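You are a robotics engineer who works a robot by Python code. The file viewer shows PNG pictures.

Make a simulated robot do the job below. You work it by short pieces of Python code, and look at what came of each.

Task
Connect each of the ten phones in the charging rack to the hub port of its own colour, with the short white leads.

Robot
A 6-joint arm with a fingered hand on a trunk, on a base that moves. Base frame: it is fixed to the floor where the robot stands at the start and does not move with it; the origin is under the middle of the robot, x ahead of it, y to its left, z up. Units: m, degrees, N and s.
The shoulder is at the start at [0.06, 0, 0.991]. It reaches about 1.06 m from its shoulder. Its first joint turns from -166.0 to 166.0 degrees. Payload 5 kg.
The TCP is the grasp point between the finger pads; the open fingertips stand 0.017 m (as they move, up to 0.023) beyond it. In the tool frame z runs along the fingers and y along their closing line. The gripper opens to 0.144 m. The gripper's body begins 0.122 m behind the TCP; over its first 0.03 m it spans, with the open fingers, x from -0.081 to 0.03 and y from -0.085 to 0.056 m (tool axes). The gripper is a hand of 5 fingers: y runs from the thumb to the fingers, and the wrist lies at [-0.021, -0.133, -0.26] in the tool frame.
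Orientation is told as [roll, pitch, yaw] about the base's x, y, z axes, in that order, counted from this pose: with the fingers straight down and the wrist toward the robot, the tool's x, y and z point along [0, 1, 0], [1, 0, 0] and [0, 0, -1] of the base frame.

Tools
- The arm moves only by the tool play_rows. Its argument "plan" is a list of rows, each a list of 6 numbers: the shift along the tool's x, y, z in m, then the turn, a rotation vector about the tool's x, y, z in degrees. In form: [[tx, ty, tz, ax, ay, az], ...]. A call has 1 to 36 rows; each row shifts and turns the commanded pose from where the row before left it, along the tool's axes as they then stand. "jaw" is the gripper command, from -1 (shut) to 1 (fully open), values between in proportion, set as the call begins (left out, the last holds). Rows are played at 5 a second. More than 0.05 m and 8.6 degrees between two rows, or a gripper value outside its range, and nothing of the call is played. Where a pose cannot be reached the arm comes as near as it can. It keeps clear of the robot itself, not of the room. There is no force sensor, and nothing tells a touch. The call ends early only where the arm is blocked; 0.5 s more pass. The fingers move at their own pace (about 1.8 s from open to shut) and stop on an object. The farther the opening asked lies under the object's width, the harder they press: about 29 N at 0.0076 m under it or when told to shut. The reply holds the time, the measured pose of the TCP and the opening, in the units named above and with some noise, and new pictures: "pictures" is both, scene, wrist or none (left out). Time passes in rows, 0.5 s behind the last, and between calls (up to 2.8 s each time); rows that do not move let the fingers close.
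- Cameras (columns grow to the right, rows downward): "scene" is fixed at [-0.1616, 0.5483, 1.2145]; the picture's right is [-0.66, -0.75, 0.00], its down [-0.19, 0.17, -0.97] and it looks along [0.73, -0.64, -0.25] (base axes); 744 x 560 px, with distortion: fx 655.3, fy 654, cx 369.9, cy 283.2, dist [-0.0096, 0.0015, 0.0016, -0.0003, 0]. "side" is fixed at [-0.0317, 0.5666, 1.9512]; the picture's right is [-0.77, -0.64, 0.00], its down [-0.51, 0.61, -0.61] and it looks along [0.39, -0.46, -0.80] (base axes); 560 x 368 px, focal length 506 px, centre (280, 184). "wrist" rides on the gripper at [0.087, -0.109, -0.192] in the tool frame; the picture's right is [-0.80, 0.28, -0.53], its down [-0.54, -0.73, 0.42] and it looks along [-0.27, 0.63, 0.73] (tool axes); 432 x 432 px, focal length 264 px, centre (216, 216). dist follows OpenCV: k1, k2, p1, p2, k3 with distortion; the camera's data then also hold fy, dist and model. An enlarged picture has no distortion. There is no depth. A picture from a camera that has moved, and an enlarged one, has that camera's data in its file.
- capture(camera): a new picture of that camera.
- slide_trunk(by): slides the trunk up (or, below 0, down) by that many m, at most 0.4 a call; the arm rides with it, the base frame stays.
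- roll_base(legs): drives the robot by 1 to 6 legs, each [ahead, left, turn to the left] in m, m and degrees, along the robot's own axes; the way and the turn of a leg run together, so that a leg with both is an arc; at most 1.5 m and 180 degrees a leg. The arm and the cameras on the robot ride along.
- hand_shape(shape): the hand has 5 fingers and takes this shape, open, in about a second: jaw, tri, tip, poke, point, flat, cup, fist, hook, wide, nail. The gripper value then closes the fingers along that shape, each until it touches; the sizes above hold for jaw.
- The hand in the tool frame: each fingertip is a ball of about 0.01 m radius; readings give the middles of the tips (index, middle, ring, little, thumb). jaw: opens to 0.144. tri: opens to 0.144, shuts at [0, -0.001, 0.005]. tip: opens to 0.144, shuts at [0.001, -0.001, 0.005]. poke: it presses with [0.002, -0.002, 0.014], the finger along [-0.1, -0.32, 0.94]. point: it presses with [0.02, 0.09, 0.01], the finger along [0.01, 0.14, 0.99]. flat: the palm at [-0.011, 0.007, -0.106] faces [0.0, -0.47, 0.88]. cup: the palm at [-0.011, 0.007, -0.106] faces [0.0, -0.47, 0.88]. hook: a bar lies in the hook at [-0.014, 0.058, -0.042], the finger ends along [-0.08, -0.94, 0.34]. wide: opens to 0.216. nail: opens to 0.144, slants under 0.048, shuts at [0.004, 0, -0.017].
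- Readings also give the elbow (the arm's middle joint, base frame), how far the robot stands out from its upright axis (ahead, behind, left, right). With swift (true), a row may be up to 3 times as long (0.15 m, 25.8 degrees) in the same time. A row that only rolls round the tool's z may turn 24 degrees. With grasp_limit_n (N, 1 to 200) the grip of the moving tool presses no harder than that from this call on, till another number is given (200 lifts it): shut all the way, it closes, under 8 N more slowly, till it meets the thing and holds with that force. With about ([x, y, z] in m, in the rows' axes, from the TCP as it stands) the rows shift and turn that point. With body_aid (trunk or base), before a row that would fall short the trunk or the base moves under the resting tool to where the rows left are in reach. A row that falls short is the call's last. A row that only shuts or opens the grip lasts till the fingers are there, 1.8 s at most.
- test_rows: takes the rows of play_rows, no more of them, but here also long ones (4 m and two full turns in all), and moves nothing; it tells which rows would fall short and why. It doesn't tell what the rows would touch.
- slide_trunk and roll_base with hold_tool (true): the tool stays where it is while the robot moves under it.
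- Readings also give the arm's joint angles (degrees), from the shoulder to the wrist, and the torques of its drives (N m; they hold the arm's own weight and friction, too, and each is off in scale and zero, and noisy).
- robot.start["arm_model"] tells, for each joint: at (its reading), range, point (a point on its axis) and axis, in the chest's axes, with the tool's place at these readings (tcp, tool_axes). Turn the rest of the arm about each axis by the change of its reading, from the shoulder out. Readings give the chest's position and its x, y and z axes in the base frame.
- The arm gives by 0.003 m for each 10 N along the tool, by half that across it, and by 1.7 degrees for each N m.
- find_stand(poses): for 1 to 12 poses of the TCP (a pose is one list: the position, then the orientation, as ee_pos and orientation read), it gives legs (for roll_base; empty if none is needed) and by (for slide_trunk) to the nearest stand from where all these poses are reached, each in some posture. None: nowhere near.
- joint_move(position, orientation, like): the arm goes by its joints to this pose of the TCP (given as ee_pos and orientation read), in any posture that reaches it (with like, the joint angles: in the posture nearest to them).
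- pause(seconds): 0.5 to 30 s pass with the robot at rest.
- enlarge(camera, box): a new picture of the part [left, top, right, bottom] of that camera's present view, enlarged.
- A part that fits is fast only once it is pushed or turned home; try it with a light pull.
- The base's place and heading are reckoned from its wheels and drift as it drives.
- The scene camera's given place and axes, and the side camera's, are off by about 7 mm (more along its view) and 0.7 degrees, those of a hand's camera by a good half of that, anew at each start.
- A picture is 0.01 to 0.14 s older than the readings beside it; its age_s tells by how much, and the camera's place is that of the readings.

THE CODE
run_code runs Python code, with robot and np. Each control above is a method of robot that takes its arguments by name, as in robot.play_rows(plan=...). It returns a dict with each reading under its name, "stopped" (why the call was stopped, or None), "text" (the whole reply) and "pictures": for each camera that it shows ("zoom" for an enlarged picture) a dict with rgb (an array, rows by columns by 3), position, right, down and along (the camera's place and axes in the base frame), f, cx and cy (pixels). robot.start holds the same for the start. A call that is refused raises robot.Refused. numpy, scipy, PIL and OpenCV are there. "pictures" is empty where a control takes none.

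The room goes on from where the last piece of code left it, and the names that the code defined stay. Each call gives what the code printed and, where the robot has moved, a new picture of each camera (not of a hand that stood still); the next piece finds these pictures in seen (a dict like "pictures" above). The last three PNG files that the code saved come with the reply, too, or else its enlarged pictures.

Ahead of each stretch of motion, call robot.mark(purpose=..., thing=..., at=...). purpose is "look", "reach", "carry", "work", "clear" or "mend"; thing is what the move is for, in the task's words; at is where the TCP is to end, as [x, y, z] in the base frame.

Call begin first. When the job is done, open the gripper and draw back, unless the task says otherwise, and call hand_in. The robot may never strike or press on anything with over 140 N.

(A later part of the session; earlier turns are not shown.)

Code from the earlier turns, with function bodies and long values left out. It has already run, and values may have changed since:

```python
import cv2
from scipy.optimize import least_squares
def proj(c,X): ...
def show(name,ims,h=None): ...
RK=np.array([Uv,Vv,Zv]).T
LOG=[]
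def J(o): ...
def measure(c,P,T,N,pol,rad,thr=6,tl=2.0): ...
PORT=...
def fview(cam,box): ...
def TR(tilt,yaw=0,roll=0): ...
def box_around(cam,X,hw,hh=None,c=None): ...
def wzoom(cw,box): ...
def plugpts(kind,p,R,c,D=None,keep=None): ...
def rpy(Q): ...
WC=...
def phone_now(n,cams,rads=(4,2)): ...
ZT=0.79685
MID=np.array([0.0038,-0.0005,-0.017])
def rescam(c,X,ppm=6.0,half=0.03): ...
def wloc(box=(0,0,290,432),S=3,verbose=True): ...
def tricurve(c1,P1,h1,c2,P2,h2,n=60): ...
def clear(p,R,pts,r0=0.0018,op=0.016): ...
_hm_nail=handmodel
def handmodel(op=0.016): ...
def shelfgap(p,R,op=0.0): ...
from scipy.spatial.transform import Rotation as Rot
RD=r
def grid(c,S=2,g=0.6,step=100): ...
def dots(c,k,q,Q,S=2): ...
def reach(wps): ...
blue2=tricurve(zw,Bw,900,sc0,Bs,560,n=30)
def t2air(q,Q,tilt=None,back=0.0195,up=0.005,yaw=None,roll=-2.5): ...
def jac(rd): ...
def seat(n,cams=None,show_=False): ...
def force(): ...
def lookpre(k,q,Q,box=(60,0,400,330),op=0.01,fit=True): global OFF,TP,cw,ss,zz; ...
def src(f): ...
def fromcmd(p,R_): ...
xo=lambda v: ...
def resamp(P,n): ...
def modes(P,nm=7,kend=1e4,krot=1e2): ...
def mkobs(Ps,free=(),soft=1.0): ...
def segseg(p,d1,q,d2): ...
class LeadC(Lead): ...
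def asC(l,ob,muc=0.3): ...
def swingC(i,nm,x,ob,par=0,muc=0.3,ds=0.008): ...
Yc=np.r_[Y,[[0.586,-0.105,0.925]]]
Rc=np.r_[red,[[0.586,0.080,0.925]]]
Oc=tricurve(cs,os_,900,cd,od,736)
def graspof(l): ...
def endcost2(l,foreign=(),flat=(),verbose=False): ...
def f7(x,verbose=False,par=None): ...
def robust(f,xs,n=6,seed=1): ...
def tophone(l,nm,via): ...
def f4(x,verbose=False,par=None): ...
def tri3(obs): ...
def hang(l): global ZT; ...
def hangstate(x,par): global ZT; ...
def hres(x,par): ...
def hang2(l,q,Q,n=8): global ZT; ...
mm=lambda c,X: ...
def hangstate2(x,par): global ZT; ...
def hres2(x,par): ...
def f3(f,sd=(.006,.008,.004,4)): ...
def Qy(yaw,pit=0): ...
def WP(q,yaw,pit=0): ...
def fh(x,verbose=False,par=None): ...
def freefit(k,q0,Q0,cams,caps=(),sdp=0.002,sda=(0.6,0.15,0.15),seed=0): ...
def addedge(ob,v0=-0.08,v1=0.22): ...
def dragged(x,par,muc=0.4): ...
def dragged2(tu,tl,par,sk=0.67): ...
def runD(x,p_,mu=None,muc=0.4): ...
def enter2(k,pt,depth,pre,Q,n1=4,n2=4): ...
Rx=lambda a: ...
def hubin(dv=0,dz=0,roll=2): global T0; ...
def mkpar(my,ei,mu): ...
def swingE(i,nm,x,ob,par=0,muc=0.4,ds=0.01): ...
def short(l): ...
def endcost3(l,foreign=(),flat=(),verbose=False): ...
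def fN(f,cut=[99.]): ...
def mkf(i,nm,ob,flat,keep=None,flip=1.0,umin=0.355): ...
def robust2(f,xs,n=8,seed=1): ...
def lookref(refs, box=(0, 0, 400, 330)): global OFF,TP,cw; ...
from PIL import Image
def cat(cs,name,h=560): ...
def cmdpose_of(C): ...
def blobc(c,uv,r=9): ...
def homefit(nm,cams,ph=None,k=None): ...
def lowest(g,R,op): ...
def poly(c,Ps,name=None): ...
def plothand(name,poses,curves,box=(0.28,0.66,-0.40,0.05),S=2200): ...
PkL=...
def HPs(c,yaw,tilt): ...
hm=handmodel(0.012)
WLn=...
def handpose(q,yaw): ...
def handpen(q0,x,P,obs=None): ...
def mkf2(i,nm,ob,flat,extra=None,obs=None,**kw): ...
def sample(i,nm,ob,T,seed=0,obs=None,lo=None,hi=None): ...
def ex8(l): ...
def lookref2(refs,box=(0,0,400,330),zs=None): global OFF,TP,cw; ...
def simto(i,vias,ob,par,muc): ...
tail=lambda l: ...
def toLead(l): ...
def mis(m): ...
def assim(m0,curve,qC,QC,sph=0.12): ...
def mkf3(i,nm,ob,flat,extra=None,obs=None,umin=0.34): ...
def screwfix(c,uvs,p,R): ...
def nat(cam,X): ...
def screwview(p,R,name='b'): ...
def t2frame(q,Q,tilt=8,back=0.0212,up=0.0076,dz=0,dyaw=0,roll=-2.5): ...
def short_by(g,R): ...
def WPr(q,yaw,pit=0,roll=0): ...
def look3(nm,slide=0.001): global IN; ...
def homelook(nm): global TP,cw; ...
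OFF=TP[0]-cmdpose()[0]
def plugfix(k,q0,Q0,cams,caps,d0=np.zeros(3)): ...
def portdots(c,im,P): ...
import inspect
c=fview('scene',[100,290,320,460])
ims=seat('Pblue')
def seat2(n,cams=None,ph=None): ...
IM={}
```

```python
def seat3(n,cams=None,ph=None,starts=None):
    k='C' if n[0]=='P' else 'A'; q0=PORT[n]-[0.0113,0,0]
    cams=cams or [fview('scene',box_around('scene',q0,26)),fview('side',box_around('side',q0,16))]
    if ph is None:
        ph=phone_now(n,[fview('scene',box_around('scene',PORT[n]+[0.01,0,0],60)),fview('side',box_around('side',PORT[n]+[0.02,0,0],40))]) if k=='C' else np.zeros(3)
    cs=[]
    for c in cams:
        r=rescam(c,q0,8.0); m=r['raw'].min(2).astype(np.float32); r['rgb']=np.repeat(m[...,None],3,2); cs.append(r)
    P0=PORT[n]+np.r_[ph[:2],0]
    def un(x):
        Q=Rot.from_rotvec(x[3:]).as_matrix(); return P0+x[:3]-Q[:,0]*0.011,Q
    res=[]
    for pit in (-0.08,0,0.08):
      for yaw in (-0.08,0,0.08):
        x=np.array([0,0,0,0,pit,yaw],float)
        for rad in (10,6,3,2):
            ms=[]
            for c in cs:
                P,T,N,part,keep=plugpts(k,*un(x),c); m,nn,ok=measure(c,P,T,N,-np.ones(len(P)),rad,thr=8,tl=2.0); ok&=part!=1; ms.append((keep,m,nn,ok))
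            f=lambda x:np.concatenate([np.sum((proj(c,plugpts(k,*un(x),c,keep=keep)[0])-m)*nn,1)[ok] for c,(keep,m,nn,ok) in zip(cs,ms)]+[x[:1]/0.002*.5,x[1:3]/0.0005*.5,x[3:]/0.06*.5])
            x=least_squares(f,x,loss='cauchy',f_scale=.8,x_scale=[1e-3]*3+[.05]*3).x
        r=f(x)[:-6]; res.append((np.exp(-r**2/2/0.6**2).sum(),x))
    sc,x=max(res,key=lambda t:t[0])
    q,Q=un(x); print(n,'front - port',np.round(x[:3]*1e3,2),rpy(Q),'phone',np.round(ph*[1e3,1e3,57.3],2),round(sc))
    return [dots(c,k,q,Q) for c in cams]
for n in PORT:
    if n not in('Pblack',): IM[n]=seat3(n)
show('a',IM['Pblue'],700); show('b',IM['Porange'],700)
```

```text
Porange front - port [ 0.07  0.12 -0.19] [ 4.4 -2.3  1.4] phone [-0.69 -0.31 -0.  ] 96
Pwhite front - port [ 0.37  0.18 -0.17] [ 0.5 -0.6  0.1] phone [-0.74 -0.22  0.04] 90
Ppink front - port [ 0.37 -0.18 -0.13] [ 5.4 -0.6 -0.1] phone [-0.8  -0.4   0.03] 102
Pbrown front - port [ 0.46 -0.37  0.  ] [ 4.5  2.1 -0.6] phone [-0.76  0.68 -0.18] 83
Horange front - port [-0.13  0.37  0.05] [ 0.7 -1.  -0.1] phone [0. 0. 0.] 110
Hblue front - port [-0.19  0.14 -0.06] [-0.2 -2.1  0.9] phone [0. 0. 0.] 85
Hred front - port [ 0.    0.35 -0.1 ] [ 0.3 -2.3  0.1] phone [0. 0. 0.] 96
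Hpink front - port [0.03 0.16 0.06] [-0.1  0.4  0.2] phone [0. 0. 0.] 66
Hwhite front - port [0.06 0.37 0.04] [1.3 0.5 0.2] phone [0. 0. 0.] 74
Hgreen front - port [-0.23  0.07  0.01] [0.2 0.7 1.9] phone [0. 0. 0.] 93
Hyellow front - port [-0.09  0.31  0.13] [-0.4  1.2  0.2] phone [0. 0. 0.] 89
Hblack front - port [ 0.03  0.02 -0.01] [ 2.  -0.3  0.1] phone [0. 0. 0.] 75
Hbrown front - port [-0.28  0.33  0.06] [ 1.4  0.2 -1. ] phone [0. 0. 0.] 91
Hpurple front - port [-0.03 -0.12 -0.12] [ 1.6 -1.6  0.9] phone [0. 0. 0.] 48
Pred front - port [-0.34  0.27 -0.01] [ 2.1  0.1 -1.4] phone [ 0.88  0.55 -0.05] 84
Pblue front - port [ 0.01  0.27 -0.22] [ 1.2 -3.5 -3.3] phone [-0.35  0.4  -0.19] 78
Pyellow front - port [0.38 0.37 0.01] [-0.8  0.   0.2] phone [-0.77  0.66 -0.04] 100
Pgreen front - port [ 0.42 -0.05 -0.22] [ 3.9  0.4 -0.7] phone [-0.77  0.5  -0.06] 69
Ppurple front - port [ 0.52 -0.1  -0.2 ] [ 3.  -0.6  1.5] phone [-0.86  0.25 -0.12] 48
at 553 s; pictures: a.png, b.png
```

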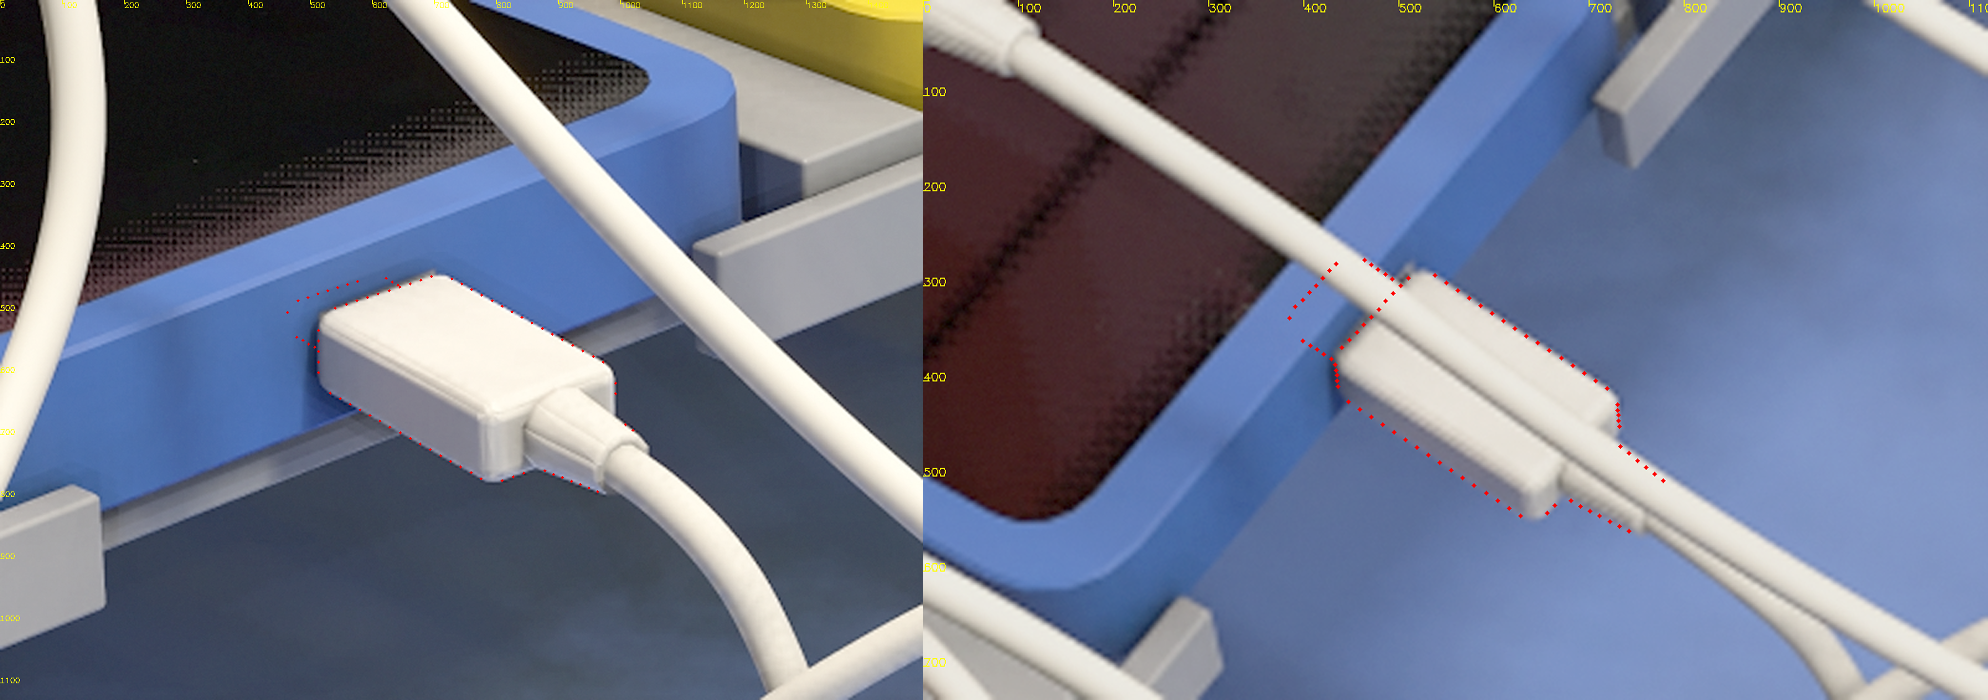

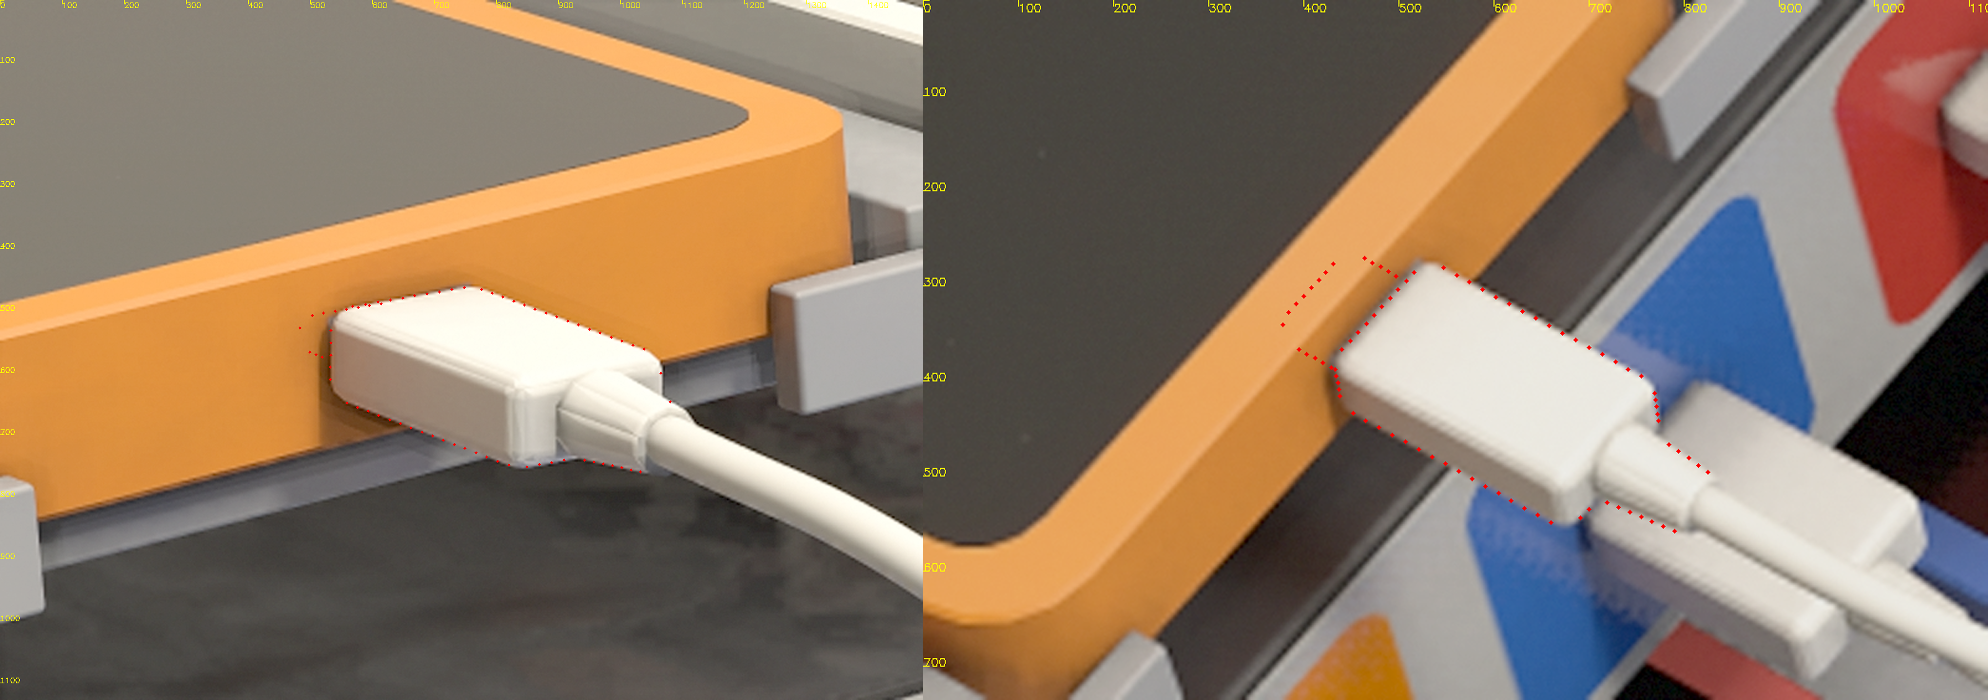

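```python
def logrows(nm,rad=0.045):
    prev=None
    for i,(c,r) in enumerate(LOG):
        p,R=fromcmd(c['p'],c['R'])
        if np.linalg.norm((p-(PORT[nm]+[-0.02,0,0]))*[0.7,1.5,1])<rad:
            tq=np.array(r['joint torques'])
            if prev is None or i-prev[0]>1: t0=tq
            j=jac(r)[:,0]; w=np.array([0,0,0,.15,1,1,1]); F=float((w*j)@(tq-t0)/((w*j)@j))
            print(i,round(r.get('time',r.get('t',0)),1) if isinstance(r.get('time',r.get('t',0)),(int,float)) else '',np.round(p*1e3,1),'F',round(F,1),'op',[v for k_,v in r.items() if 'open' in k_],'lag',np.round(((np.array(r['ee_pos'])-c['p'])@RK)*1e3,1))
            prev=(i,)
print(RD.keys())
for nm in ('Pred','Pblue','Porange','Pyellow'):
    print(nm,PORT[nm]); logrows(nm)
```

```text
dict_keys(['stopped', 'text', 'clock', 'ee_pos', 'orientation', 'opening', 'shape', 'fingertips', 'joint angles', 'joint torques', 'elbow', "joints allow a turn about the tool's z of", 'trunk travel left (down, up)', 'robot x, y, heading', 'stands out', 'chest position', 'chest axes', 'pictures'])
Pred [0.573  0.1526 0.8658]
0 0 [499.3 146.9 863.4] F 0.0 op [0.0228] lag [ 1.2 -1.  -0.8]
1 0 [542.9 152.1 824.6] F 0.3 op [0.0309] lag [-0.2  0.  -2.6]
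4 0 [549.2 151.5 825.5] F 0.0 op [0.0] lag [ 1.3 -1.4 -2.3]
13 0 [545.1 150.3 856.5] F 0.0 op [0.0048] lag [ 0.7  0.7 -2.6]
14 0 [552.6 150.2 857.3] F 2.0 op [0.0044] lag [-0.7 -0.4 -0.9]
15 0 [547.6 150.2 857.3] F 0.2 op [0.0031] lag [ 0.6 -0.6 -1.8]
16 0 [547.  149.5 856.8] F 0.3 op [0.0031] lag [ 1.2 -0.3  1. ]
17 0 [553.3 149.8 856.5] F 5.9 op [0.0023] lag [ 0.2 -0.5 -1.2]
23 0 [543.5 153.7 855.2] F 0.0 op [0.0044] lag [ 0.1 -0.7 -0.7]
24 0 [550.8 154.  854.9] F 3.0 op [0.004] lag [ 0.1 -0.2 -2. ]
25 0 [552.8 154.  854.9] F 6.7 op [0.003] lag [-1.6  0.9 -1.1]
26 0 [554.3 154.  854.9] F 8.4 op [0.0014] lag [-0.9 -0.7 -2.8]
27 0 [554.2 154.5 855.6] F 7.5 op [0.0011] lag [-0.9 -0.4 -1.9]
28 0 [559.2 154.5 855.6] F 7.8 op [0.001] lag [-1.7 -0.5 -1.2]
29 0 [560.2 154.5 855.6] F 10.9 op [0.001] lag [-2.2 -0.5 -1.3]
30 0 [554.4 154.5 855.6] F -0.0 op [0.0007] lag [ 1.8 -2.1 -0.4]
31 0 [554.4 154.5 855.6] F -0.6 op [0.02] lag [ 2.1  0.4 -1.7]
32 0 [528.4 155.5 885.4] F -0.4 op [0.02] lag [ 0.6 -1.7 -0.5]
Pblue [0.5739 0.0583 0.8658]
36 0 [546.1  55.5 856. ] F 0.0 op [0.0046] lag [ 0.2 -0.4 -1.9]
37 0 [553.6  55.2 856.3] F 3.9 op [0.0045] lag [-0.4  0.6 -2.5]
38 0 [555.6  55.2 856.3] F 5.8 op [0.0047] lag [-0.7 -1.3 -1.2]
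39 0 [557.1  57.1 856.3] F 5.6 op [0.0046] lag [-1.5 -1.5 -2. ]
40 0 [559.1  56.8 856.6] F 9.3 op [0.0038] lag [-3.5 -1.  -1.8]
41 0 [562.1  56.2 857.2] F 8.9 op [0.0033] lag [-2.5 -0.7 -1.5]
42 0 [563.9  56.2 857.2] F 11.2 op [0.0033] lag [-2.9 -0.1 -0.5]
43 0 [557.7  56.2 857.2] F -0.6 op [0.0032] lag [ 0.9 -0.3 -1.2]
44 0 [558.7  56.2 857.2] F 0.6 op [0.0256] lag [ 0.2 -0.2 -1.4]
45 0 [522.8  66.3 897. ] F 0.5 op [0.0255] lag [-0.6  1.1 -1.3]
Porange [0.6077 0.1526 0.986 ]
129 0 [551.4 148.1 975.9] F 0.0 op [0.0001] lag [ 1.6 -2.6 -1.9]
130 0 [565.2 148.  975.1] F 9.8 op [0.0001] lag [ 1.6 -0.2 -1.9]
131 0 [573.7 148.  975.1] F 8.1 op [0.0001] lag [-2.6 -2.1 -1.9]
132 0 [574.5 148.  974.7] F 8.3 op [0.0001] lag [-1.5 -2.8 -3. ]
133 0 [577.  148.  974.7] F 11.9 op [0.0001] lag [-3.  -1.7 -2.2]
134 0 [568.5 148.  974.7] F -4.4 op [0.0001] lag [ 0.  -2.4 -4.4]
Pyellow [ 0.5734 -0.0359  0.8658]
170 0 [524.3 -35.4 856.9] F 0.0 op [0.0008] lag [-0.2 -2.8 -3.5]
171 0 [538.7 -35.6 856.2] F 4.6 op [0.0] lag [-2.3 -2.6 -4.5]
172 0 [547.9 -35.6 856.2] F 7.1 op [0.0] lag [-1.2 -2.9 -5. ]
173 0 [544.9 -35.2 863. ] F -0.5 op [0.0005] lag [-0.  -1.8 -3.5]
174 0 [548.9 -35.2 863. ] F 7.4 op [0.0006] lag [-2.4 -2.7 -4.4]
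175 0 [551.9 -35.2 863. ] F 3.3 op [0.0012] lag [-2.4 -1.2 -4.7]
176 0 [551.9 -35.2 863. ] F 0.3 op [0.0001] lag [-0.9 -1.2 -4. ]
177 0 [535.5 -47.5 864.9] F 1.2 op [0.0146] lag [-0.1 -1.  -6.4]
178 0 [533.3 -42.5 854.7] F 0.6 op [0.0146] lag [-1.1 -1.3 -4.6]
179 0 [533.3 -42.5 854.7] F 1.9 op [0.0002] lag [-1.2 -1.6 -4.6]
180 0 [532.7 -36.8 856.8] F 2.9 op [0.0002] lag [ 0.1 -1.5 -4.7]
181 0 [537.7 -36.8 856.8] F 7.6 op [0.0002] lag [-3.1 -2.1 -4.3]
182 0 [544.5 -37.1 857.8] F 13.8 op [0.0002] lag [-4.9 -1.1 -5. ]
183 0 [535.7 -37.1 857.8] F -4.0 op [0.0002] lag [ 1.8 -1.3 -5.1]
184 0 [535.7 -37.1 857.8] F 0.3 op [0.0121] lag [ 0.  -2.8 -4.6]
at 553 s; pictures: none, as the robot has not moved
```

```python
cS=fview('scene',[130,290,330,440]); cD=fview('side',[140,170,270,280])
print(cS['rgb'].shape,cD['rgb'].shape)
Image.fromarray(poly(cS,[Rc,blue2,Oc,WLn,PkL,Yc])).save('a.png'); Image.fromarray(poly(cD,[Rc,blue2,Oc,WLn,PkL,Yc])).save('b.png')
for n,P in (('Rc',Rc),('blue2',blue2),('Oc',Oc),('WLn',WLn),('PkL',PkL),('Yc',Yc)): print(n,len(P),np.round(np.array(P)[::max(1,len(P)//10)]*1e3).astype(int).tolist())
```

```text
(564, 744, 3) (368, 560, 3)
Rc 31 [[544, 154, 865], [539, 128, 846], [533, 99, 842], [523, 75, 853], [515, 51, 866], [502, 30, 880], [482, 36, 880], [502, 54, 890], [526, 66, 900], [550, 76, 914], [586, 80, 925]]
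blue2 30 [[591, 115, 913], [564, 128, 923], [542, 137, 922], [523, 141, 909], [504, 149, 894], [486, 161, 880], [464, 154, 869], [477, 115, 847], [501, 74, 827], [525, 57, 846]]
Oc 60 [[578, 150, 984], [546, 146, 975], [523, 140, 960], [506, 137, 939], [503, 138, 912], [482, 167, 902], [471, 178, 881], [494, 177, 890], [523, 175, 902], [552, 174, 916]]
WLn 8 [[577, 58, 986], [540, 52, 970], [500, 30, 935], [475, -10, 925], [478, -35, 935], [500, -30, 930], [540, -15, 920], [586, -13, 925]]
PkL 8 [[575, -36, 986], [540, -37, 980], [500, -35, 960], [475, -30, 930], [460, -10, 890], [470, 20, 875], [520, 35, 890], [586, 33, 925]]
Yc 61 [[544, -37, 862], [523, -44, 859], [505, -68, 861], [500, -101, 870], [500, -132, 884], [493, -155, 902], [475, -147, 910], [502, -127, 910], [526, -115, 915], [547, -108, 920], [586, -105, 925]]
at 553 s; pictures: a.png, b.png
```

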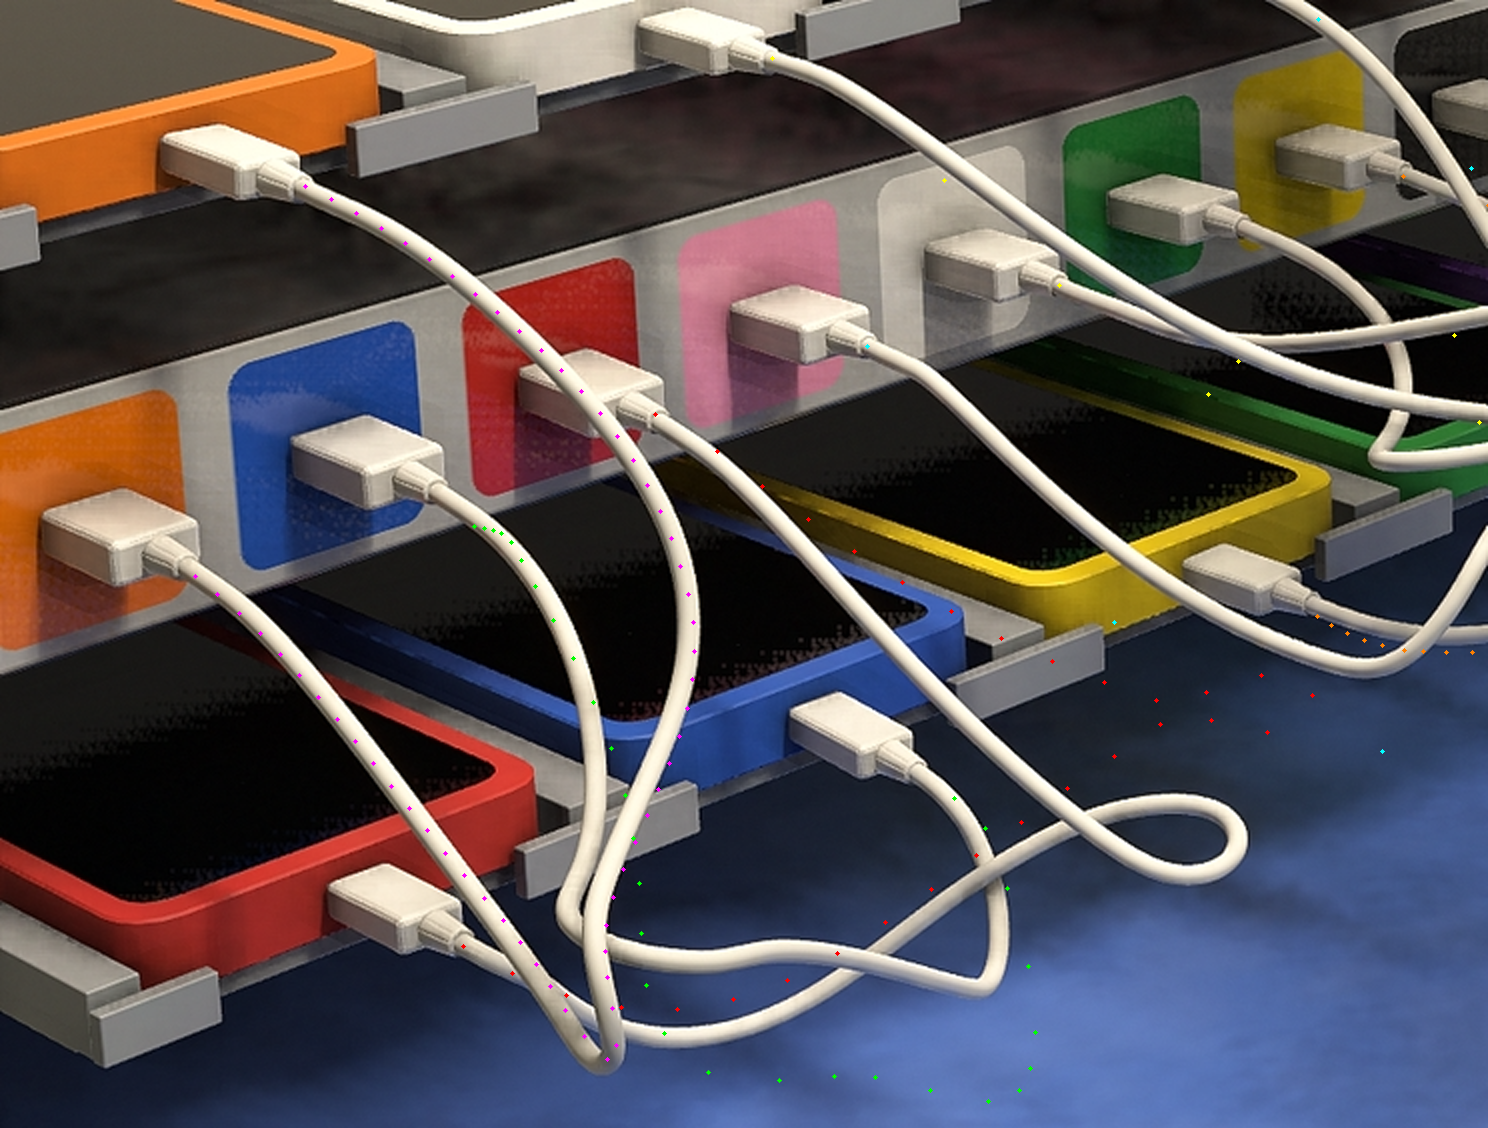

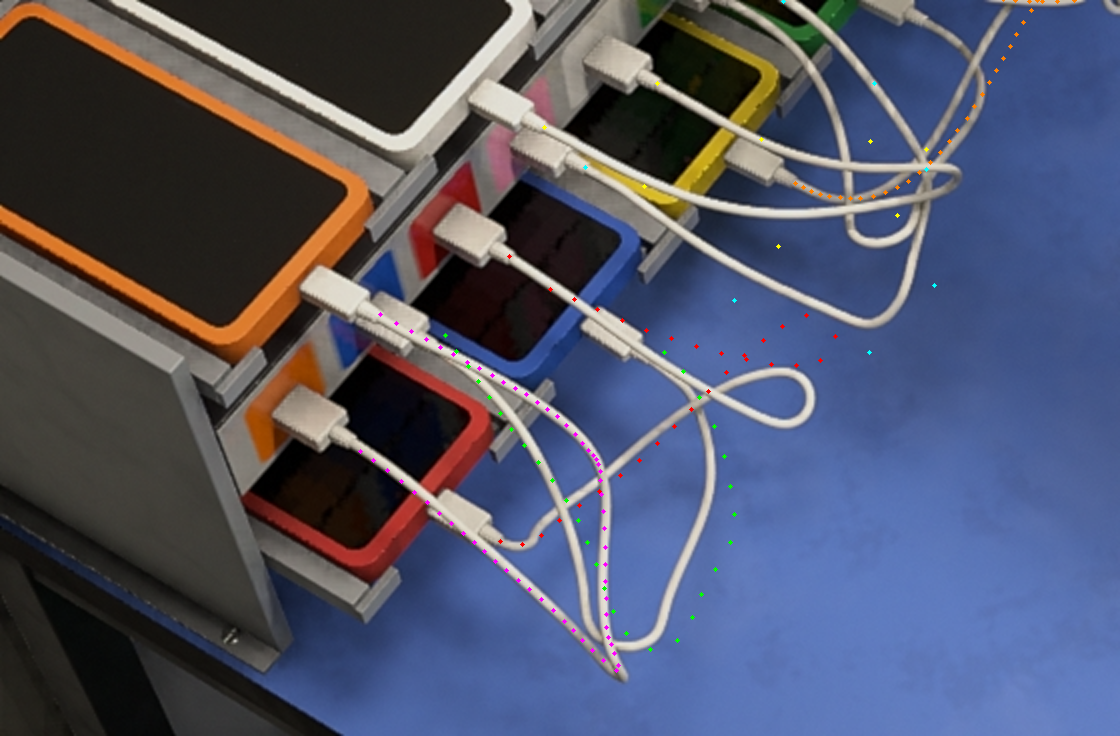

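```python
Rc=tricurve(cS,[(462,942),(520,972),(580,1010),(640,1033),(700,1036),(770,1015),(850,970),(920,922),(990,872),(1070,828),(1130,808),(1190,803),(1230,820),(1238,845),(1220,868),(1180,873),(1130,853),(1070,812),(1000,750),(920,670),(840,585),(760,500),(700,447),(660,420)],1128,cD,[(500,540),(520,546),(538,535),(550,515),(580,490),(620,462),(670,422),(710,395),(750,376),(785,372),(806,385),(809,405),(797,422),(775,422),(740,407),(700,385),(650,352),(600,318),(550,283),(512,257)],736,n=90)
Bc=tricurve(cS,[(920,770),(955,800),(980,845),(997,900),(998,960),(985,988),(940,980),(880,960),(820,948),(770,950),(720,962),(660,957),(600,937),(570,912),(575,880),(592,820),(595,750),(583,670),(555,600),(520,550),(475,515),(440,493)],1128,cD,[(645,355),(680,378),(700,405),(711,450),(708,500),(690,550),(670,595),(660,632),(645,645),(615,645),(595,632),(585,600),(577,550),(562,500),(540,455),(515,415),(485,380),(450,350),(435,340)],736,n=90)
c2S=fview('scene',[230,260,400,390]); c2D=fview('side',[190,130,300,240])
Image.fromarray(grid(c2S,2,1.0)).save('a.png'); Image.fromarray(grid(c2D,2,1.0)).save('b.png')
Image.fromarray(np.hstack([cv2.resize(poly(cS,[Rc,Bc,Oc]),(971,736)),poly(cD,[Rc,Bc,Oc])[:,:1000]])).save('c.png')
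for n,P in (('Rc',Rc),('Bc',Bc)): print(n,np.round(np.array(P)[::4]*1e3).astype(int).tolist(),np.linalg.norm(np.diff(P,axis=0),axis=1).sum())
print(MID,OFF,WC['p'])
```

```text
Rc [[543, 155, 866], [537, 147, 859], [543, 131, 844], [548, 114, 832], [545, 101, 830], [540, 90, 833], [535, 80, 838], [529, 72, 845], [523, 63, 852], [516, 55, 858], [508, 46, 862], [497, 39, 864], [483, 42, 860], [484, 56, 862], [495, 61, 866], [505, 65, 873], [515, 67, 880], [525, 70, 887], [536, 72, 895], [545, 75, 903], [555, 77, 911], [566, 79, 918], [582, 79, 923]] 0.31533729381504894
Bc [[543, 60, 864], [535, 59, 859], [531, 57, 851], [519, 64, 848], [507, 74, 846], [498, 88, 847], [486, 109, 862], [480, 124, 872], [474, 138, 881], [466, 153, 889], [461, 166, 893], [463, 174, 896], [469, 178, 898], [480, 177, 899], [490, 168, 901], [498, 160, 904], [506, 154, 908], [520, 144, 909], [535, 134, 911], [547, 129, 914], [559, 126, 918], [573, 122, 920], [587, 121, 921]] 0.3232792696682895
[ 0.0038 -0.0005 -0.017 ] [-0.0053 -0.0016 -0.0057] [ 0.0887 -0.1102 -0.1951]
at 553 s; pictures: a.png, b.png, c.png
```

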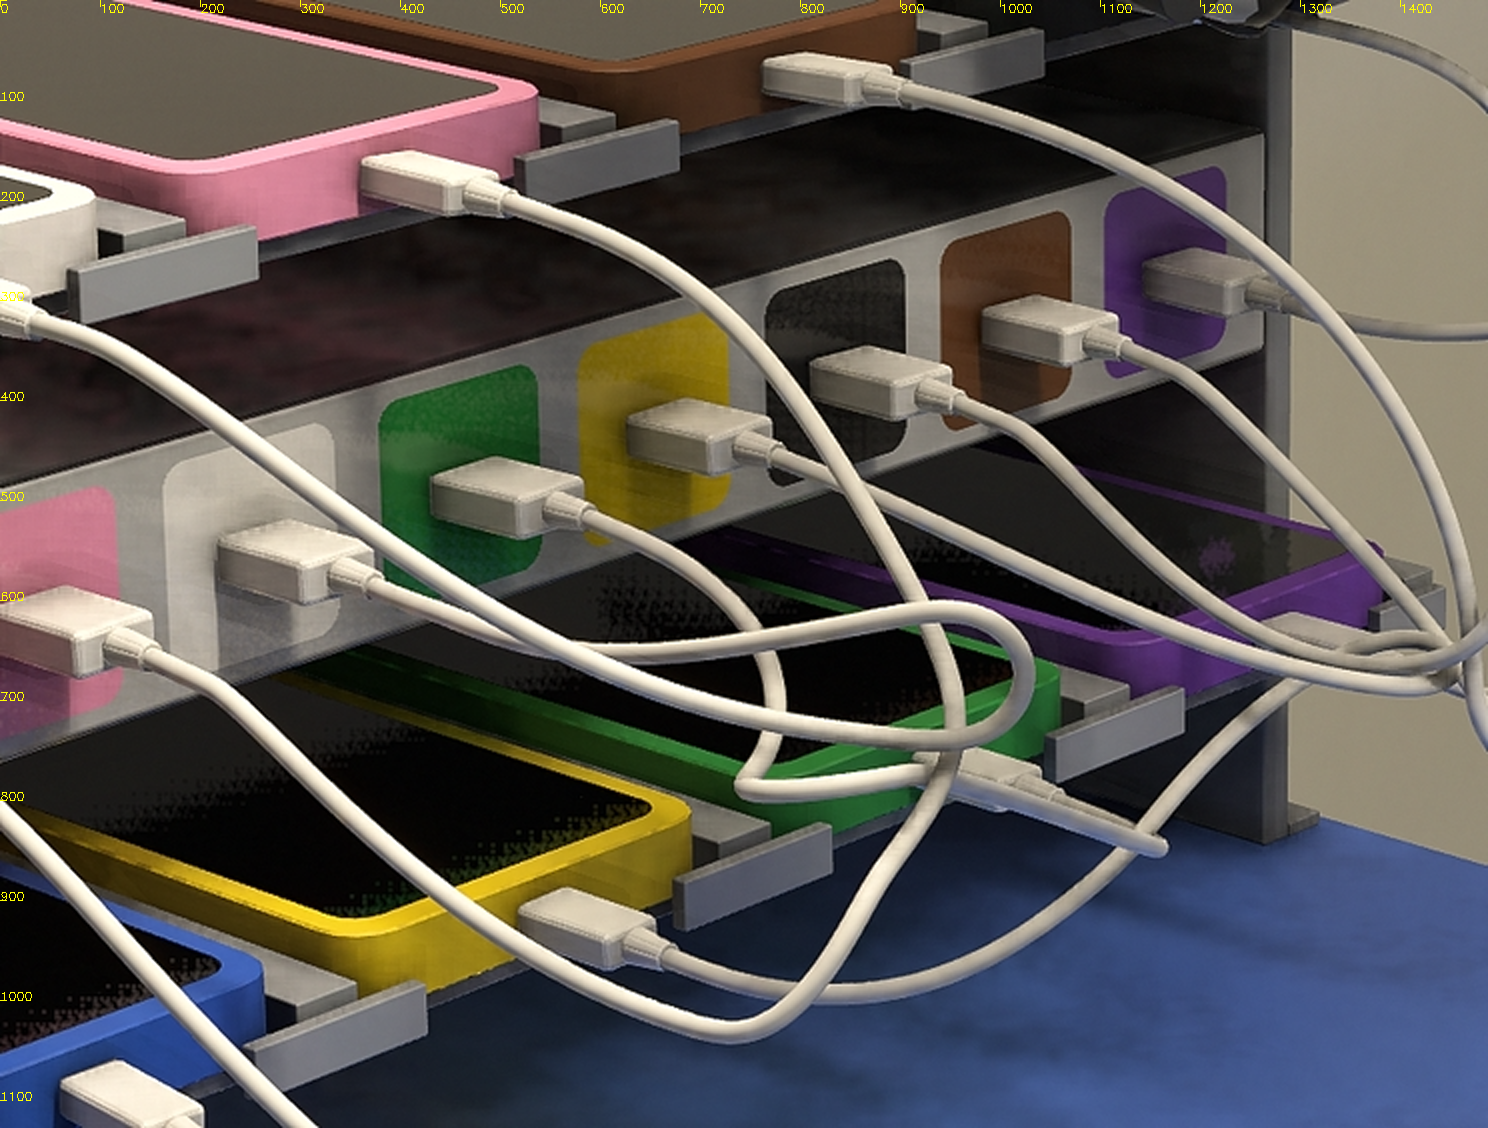

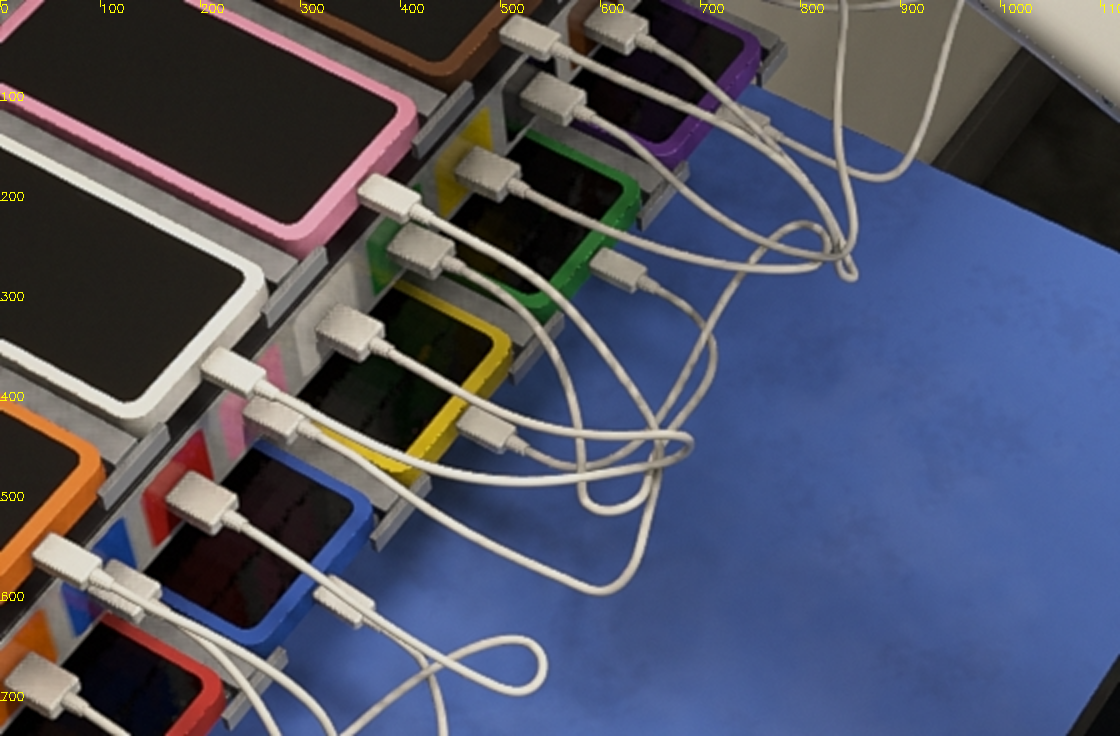

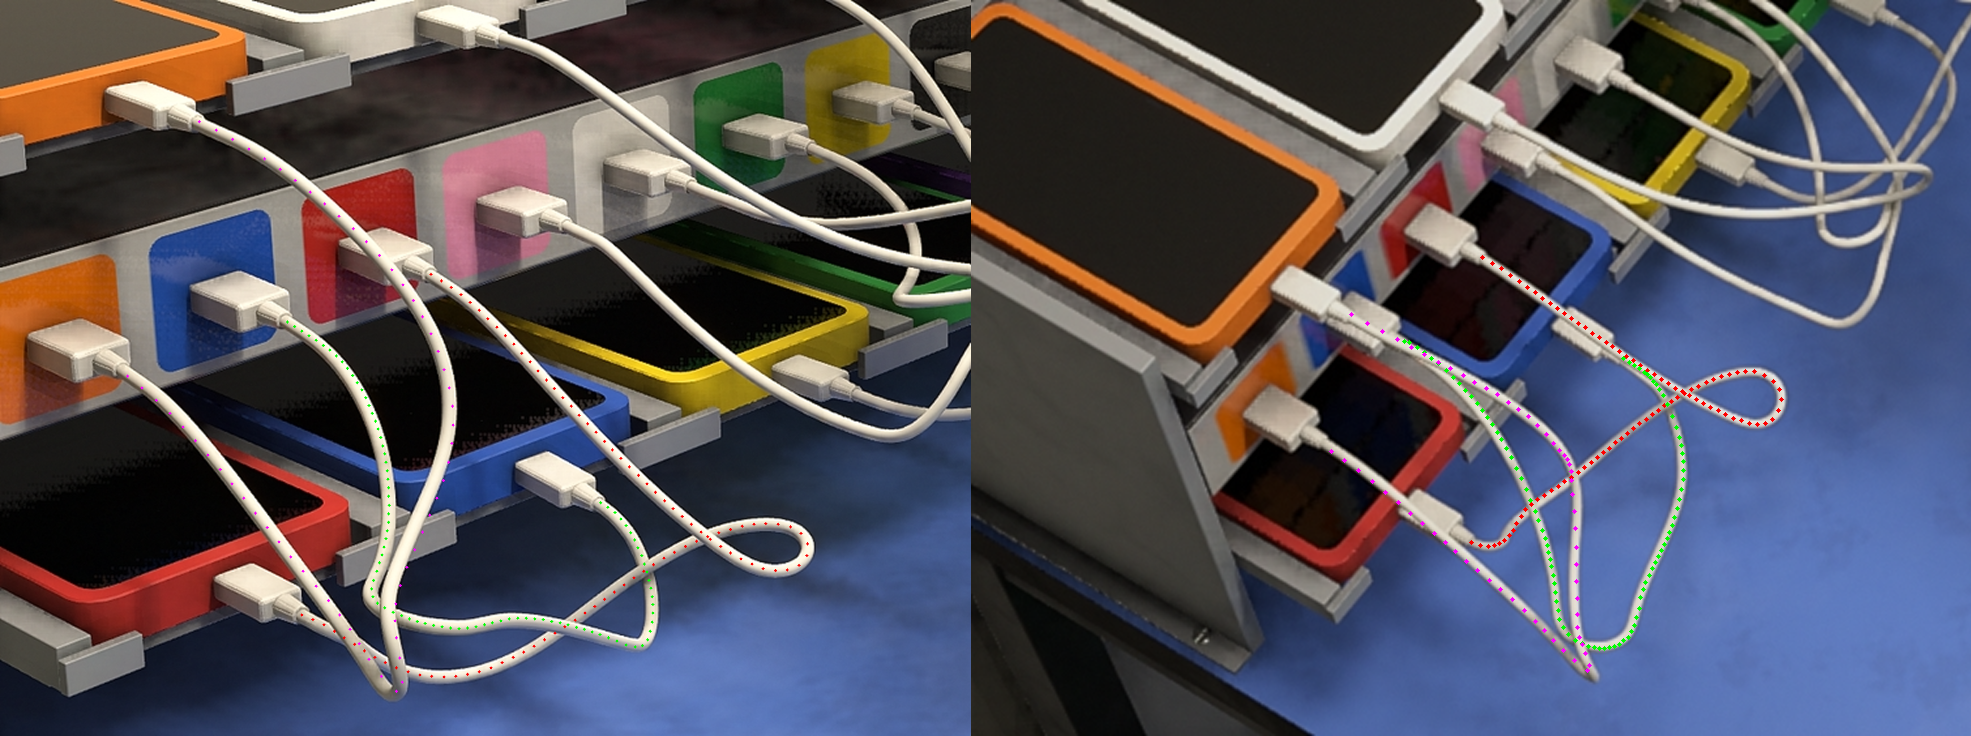

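```python
Pk=tricurve(c2S,[(152,655),(220,690),(300,765),(400,855),(500,930),(600,990),(690,1028),(750,1030),(800,1000),(840,950),(880,880),(930,810),(955,740),(950,670),(920,590),(870,505),(800,395),(730,315),(640,255),(570,222),(515,205)],1128,c2D,[(320,435),(370,465),(430,510),(500,555),(560,580),(600,592),(625,578),(642,540),(652,490),(660,450),(650,405),(615,360),(570,305),(520,268),(470,240),(432,218)],736,n=90)
Wc=tricurve(c2S,[(382,588),(450,620),(520,648),(600,655),(700,643),(800,625),(900,610),(970,612),(1015,640),(1025,680),(1005,720),(950,740),(850,735),(750,712),(650,680),(550,635),(450,580),(350,515),(250,440),(150,378),(80,340),(42,325)],1128,c2D,[(392,352),(450,388),(510,418),(560,432),(620,436),(670,435),(690,443),(678,458),(630,470),(570,480),(500,478),(440,467),(380,447),(320,418),(278,395)],736,n=90)
for n,P in (('Pk',Pk),('Wc',Wc)): print(n,np.round(np.array(P)[::5]*1e3).astype(int).tolist(),np.linalg.norm(np.diff(P,axis=0),axis=1).sum())
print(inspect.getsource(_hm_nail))
hm=handmodel(0.0)
for k_,(P,r) in hm.items(): print(k_,len(P),np.round(P[::5]*1e3).astype(int).tolist(),np.round(r[::5]*1e3))
def views3(name,poses,curves,op=0.009,box=(0.30,0.66,-0.08,0.30),S=1700,zmax=1.15):
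    W=int((box[3]-box[2])*S); H=int((box[1]-box[0])*S); im=np.full((H,3*W,3),255,np.uint8)
    top=lambda P:np.c_[(box[3]-P[:,1])*S,(box[1]-P[:,0])*S].astype(np.int32)
    side=lambda P:np.c_[(P[:,0]-box[0])*S+W,(zmax-P[:,2])*S].astype(np.int32)
    fro=lambda P:np.c_[(box[3]-P[:,1])*S+2*W,(zmax-P[:,2])*S].astype(np.int32)
    cv2.polylines(im,[side(np.array([[.313,0,ZT],[.66,0,ZT]]))],False,(0,0,255),1); cv2.polylines(im,[fro(np.array([[.313,.2235,ZT],[.66,box[2],ZT]]))],False,(0,0,255),1)
    for u in (0.568,0.6159,0.5,0.45,0.4): cv2.polylines(im,[top(np.array([[u,.2,0],[u,box[2],0]]))],False,(170,170,170),1)
    for g,R in poses:
        for k_,(P,r) in handmodel(op).items():
            X=g+P@R.T
            for f in (top,side,fro):
                for uv,r_,x in zip(f(X)[::2],r[::2],X[::2]):
                    cv2.circle(im,tuple(int(a) for a in uv),int(r_*S),(255,150,150) if k_=='thumb' else (150,150,255) if k_=='index' else (200,200,200),1)
    cols=[(220,0,0),(0,0,220),(255,140,0),(255,100,200),(90,90,90),(200,170,0),(0,150,0)]
    for P,c in zip(curves,cols):
        for f in (top,side,fro): cv2.polylines(im,[f(P)],False,c,3)
    for n,P in PORT.items():
        if P[1]>box[2]:
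            for f in (top,side,fro): cv2.polylines(im,[f(np.array([P,P-[0.022,0,0]]))],False,(0,0,0),9)
    Image.fromarray(im).save(name+'.png')
CUR=[Rc,Bc,Oc,Pk,Wc,Yc]
qR=PORT['Pred']+[0.0009-0.0003-0.011,0.0008,0]; qB=PORT['Pblue']+[-0.00035-0.011,0.0013,-0.0009]
views3('a',[t2frame(qR,np.eye(3),tilt=14,back=0.022,up=0.008)],CUR)
views3('b',[t2frame(qB,np.eye(3),tilt=14,back=0.022,up=0.008)],CUR)
```

```text
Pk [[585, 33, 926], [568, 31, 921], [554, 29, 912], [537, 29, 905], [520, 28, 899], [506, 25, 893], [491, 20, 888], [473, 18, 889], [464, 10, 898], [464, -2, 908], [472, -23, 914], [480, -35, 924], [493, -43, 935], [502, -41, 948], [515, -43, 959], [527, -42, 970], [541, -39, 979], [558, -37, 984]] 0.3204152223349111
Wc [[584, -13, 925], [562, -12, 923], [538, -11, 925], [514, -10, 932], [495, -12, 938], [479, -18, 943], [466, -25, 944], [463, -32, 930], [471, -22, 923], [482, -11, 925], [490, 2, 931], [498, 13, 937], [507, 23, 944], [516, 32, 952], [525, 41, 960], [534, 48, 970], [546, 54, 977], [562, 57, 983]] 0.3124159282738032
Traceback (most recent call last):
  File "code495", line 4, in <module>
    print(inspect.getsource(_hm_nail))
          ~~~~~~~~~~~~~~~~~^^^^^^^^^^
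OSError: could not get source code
at 553 s; pictures: none, as the robot has not moved
```

```python
hm=handmodel(0.0)
for k_,(P,r) in hm.items(): print(k_,len(P),np.round(P[::5]*1e3).astype(int).tolist(),np.round(r[::5]*1e3))
def views3(name,poses,curves,op=0.009,box=(0.30,0.66,-0.08,0.30),S=1700,zmax=1.15):
    W=int((box[3]-box[2])*S); H=int((box[1]-box[0])*S); im=np.full((H,3*W,3),255,np.uint8)
    top=lambda P:np.c_[(box[3]-P[:,1])*S,(box[1]-P[:,0])*S].astype(np.int32)
    side=lambda P:np.c_[(P[:,0]-box[0])*S+W,(zmax-P[:,2])*S].astype(np.int32)
    fro=lambda P:np.c_[(box[3]-P[:,1])*S+2*W,(zmax-P[:,2])*S].astype(np.int32)
    cv2.polylines(im,[side(np.array([[.313,0,ZT],[.66,0,ZT]]))],False,(0,0,255),1); cv2.polylines(im,[fro(np.array([[.313,.2235,ZT],[.66,box[2],ZT]]))],False,(0,0,255),1)
    for u in (0.568,0.6159,0.5,0.45,0.4): cv2.polylines(im,[top(np.array([[u,.2,0],[u,box[2],0]]))],False,(170,170,170),1)
    for g,R in poses:
        for k_,(P,r) in handmodel(op).items():
            X=g+P@R.T
            for f in (top,side,fro):
                for uv,r_,x in zip(f(X)[::2],r[::2],X[::2]):
                    cv2.circle(im,tuple(int(a) for a in uv),int(r_*S),(255,150,150) if k_=='thumb' else (150,150,255) if k_=='index' else (200,200,200),1)
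    cols=[(220,0,0),(0,0,220),(255,140,0),(255,100,200),(90,90,90),(200,170,0),(0,150,0)]
    for P,c in zip(curves,cols):
        for f in (top,side,fro): cv2.polylines(im,[f(P)],False,c,3)
    for n,P in PORT.items():
        if P[1]>box[2]:
            for f in (top,side,fro): cv2.polylines(im,[f(np.array([P,P-[0.022,0,0]]))],False,(0,0,0),9)
    Image.fromarray(im).save(name+'.png')
CUR=[Rc,Bc,Oc,Pk,Wc,Yc]
qR=PORT['Pred']+[0.0009-0.0003-0.011,0.0008,0]; qB=PORT['Pblue']+[-0.00035-0.011,0.0013,-0.0009]
views3('a',[t2frame(qR,np.eye(3),tilt=14,back=0.022,up=0.008)],CUR)
views3('b',[t2frame(qB,np.eye(3),tilt=14,back=0.022,up=0.008)],CUR)
```

```text
index 31 [[4, 11, -16], [4, 21, -23], [5, 32, -30], [6, 44, -43], [6, 56, -56], [7, 57, -80], [8, 58, -103]] [10. 11. 12. 12. 13. 14. 14.]
thumb 31 [[3, -12, -17], [1, -28, -23], [0, -45, -30], [0, -49, -48], [0, -53, -66], [0, -49, -93], [0, -45, -120]] [11. 13. 15. 16. 17. 22. 26.]
middle 31 [[-11, -5, -67], [-14, 2, -53], [-17, 10, -38], [-19, 26, -45], [-20, 42, -52], [-19, 48, -78], [-18, 55, -103]] [10. 11. 12. 12. 13. 14. 14.]
ring 31 [[-35, -10, -79], [-38, -5, -64], [-41, 0, -50], [-42, 17, -54], [-44, 34, -58], [-43, 43, -82], [-42, 52, -106]] [10. 11. 12. 12. 13. 14. 14.]
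little 31 [[-52, -12, -88], [-56, -8, -76], [-60, -4, -63], [-65, 9, -64], [-70, 22, -66], [-68, 30, -87], [-66, 38, -108]] [ 9. 10. 11. 12. 12. 12. 13.]
palm 31 [[8, 45, -112], [7, 8, -131], [5, -30, -150], [-22, -30, -150], [-50, -30, -150], [-56, 5, -134], [-62, 40, -118]] [18. 22. 26. 26. 26. 22. 18.]
at 553 s; pictures: a.png, b.png
```

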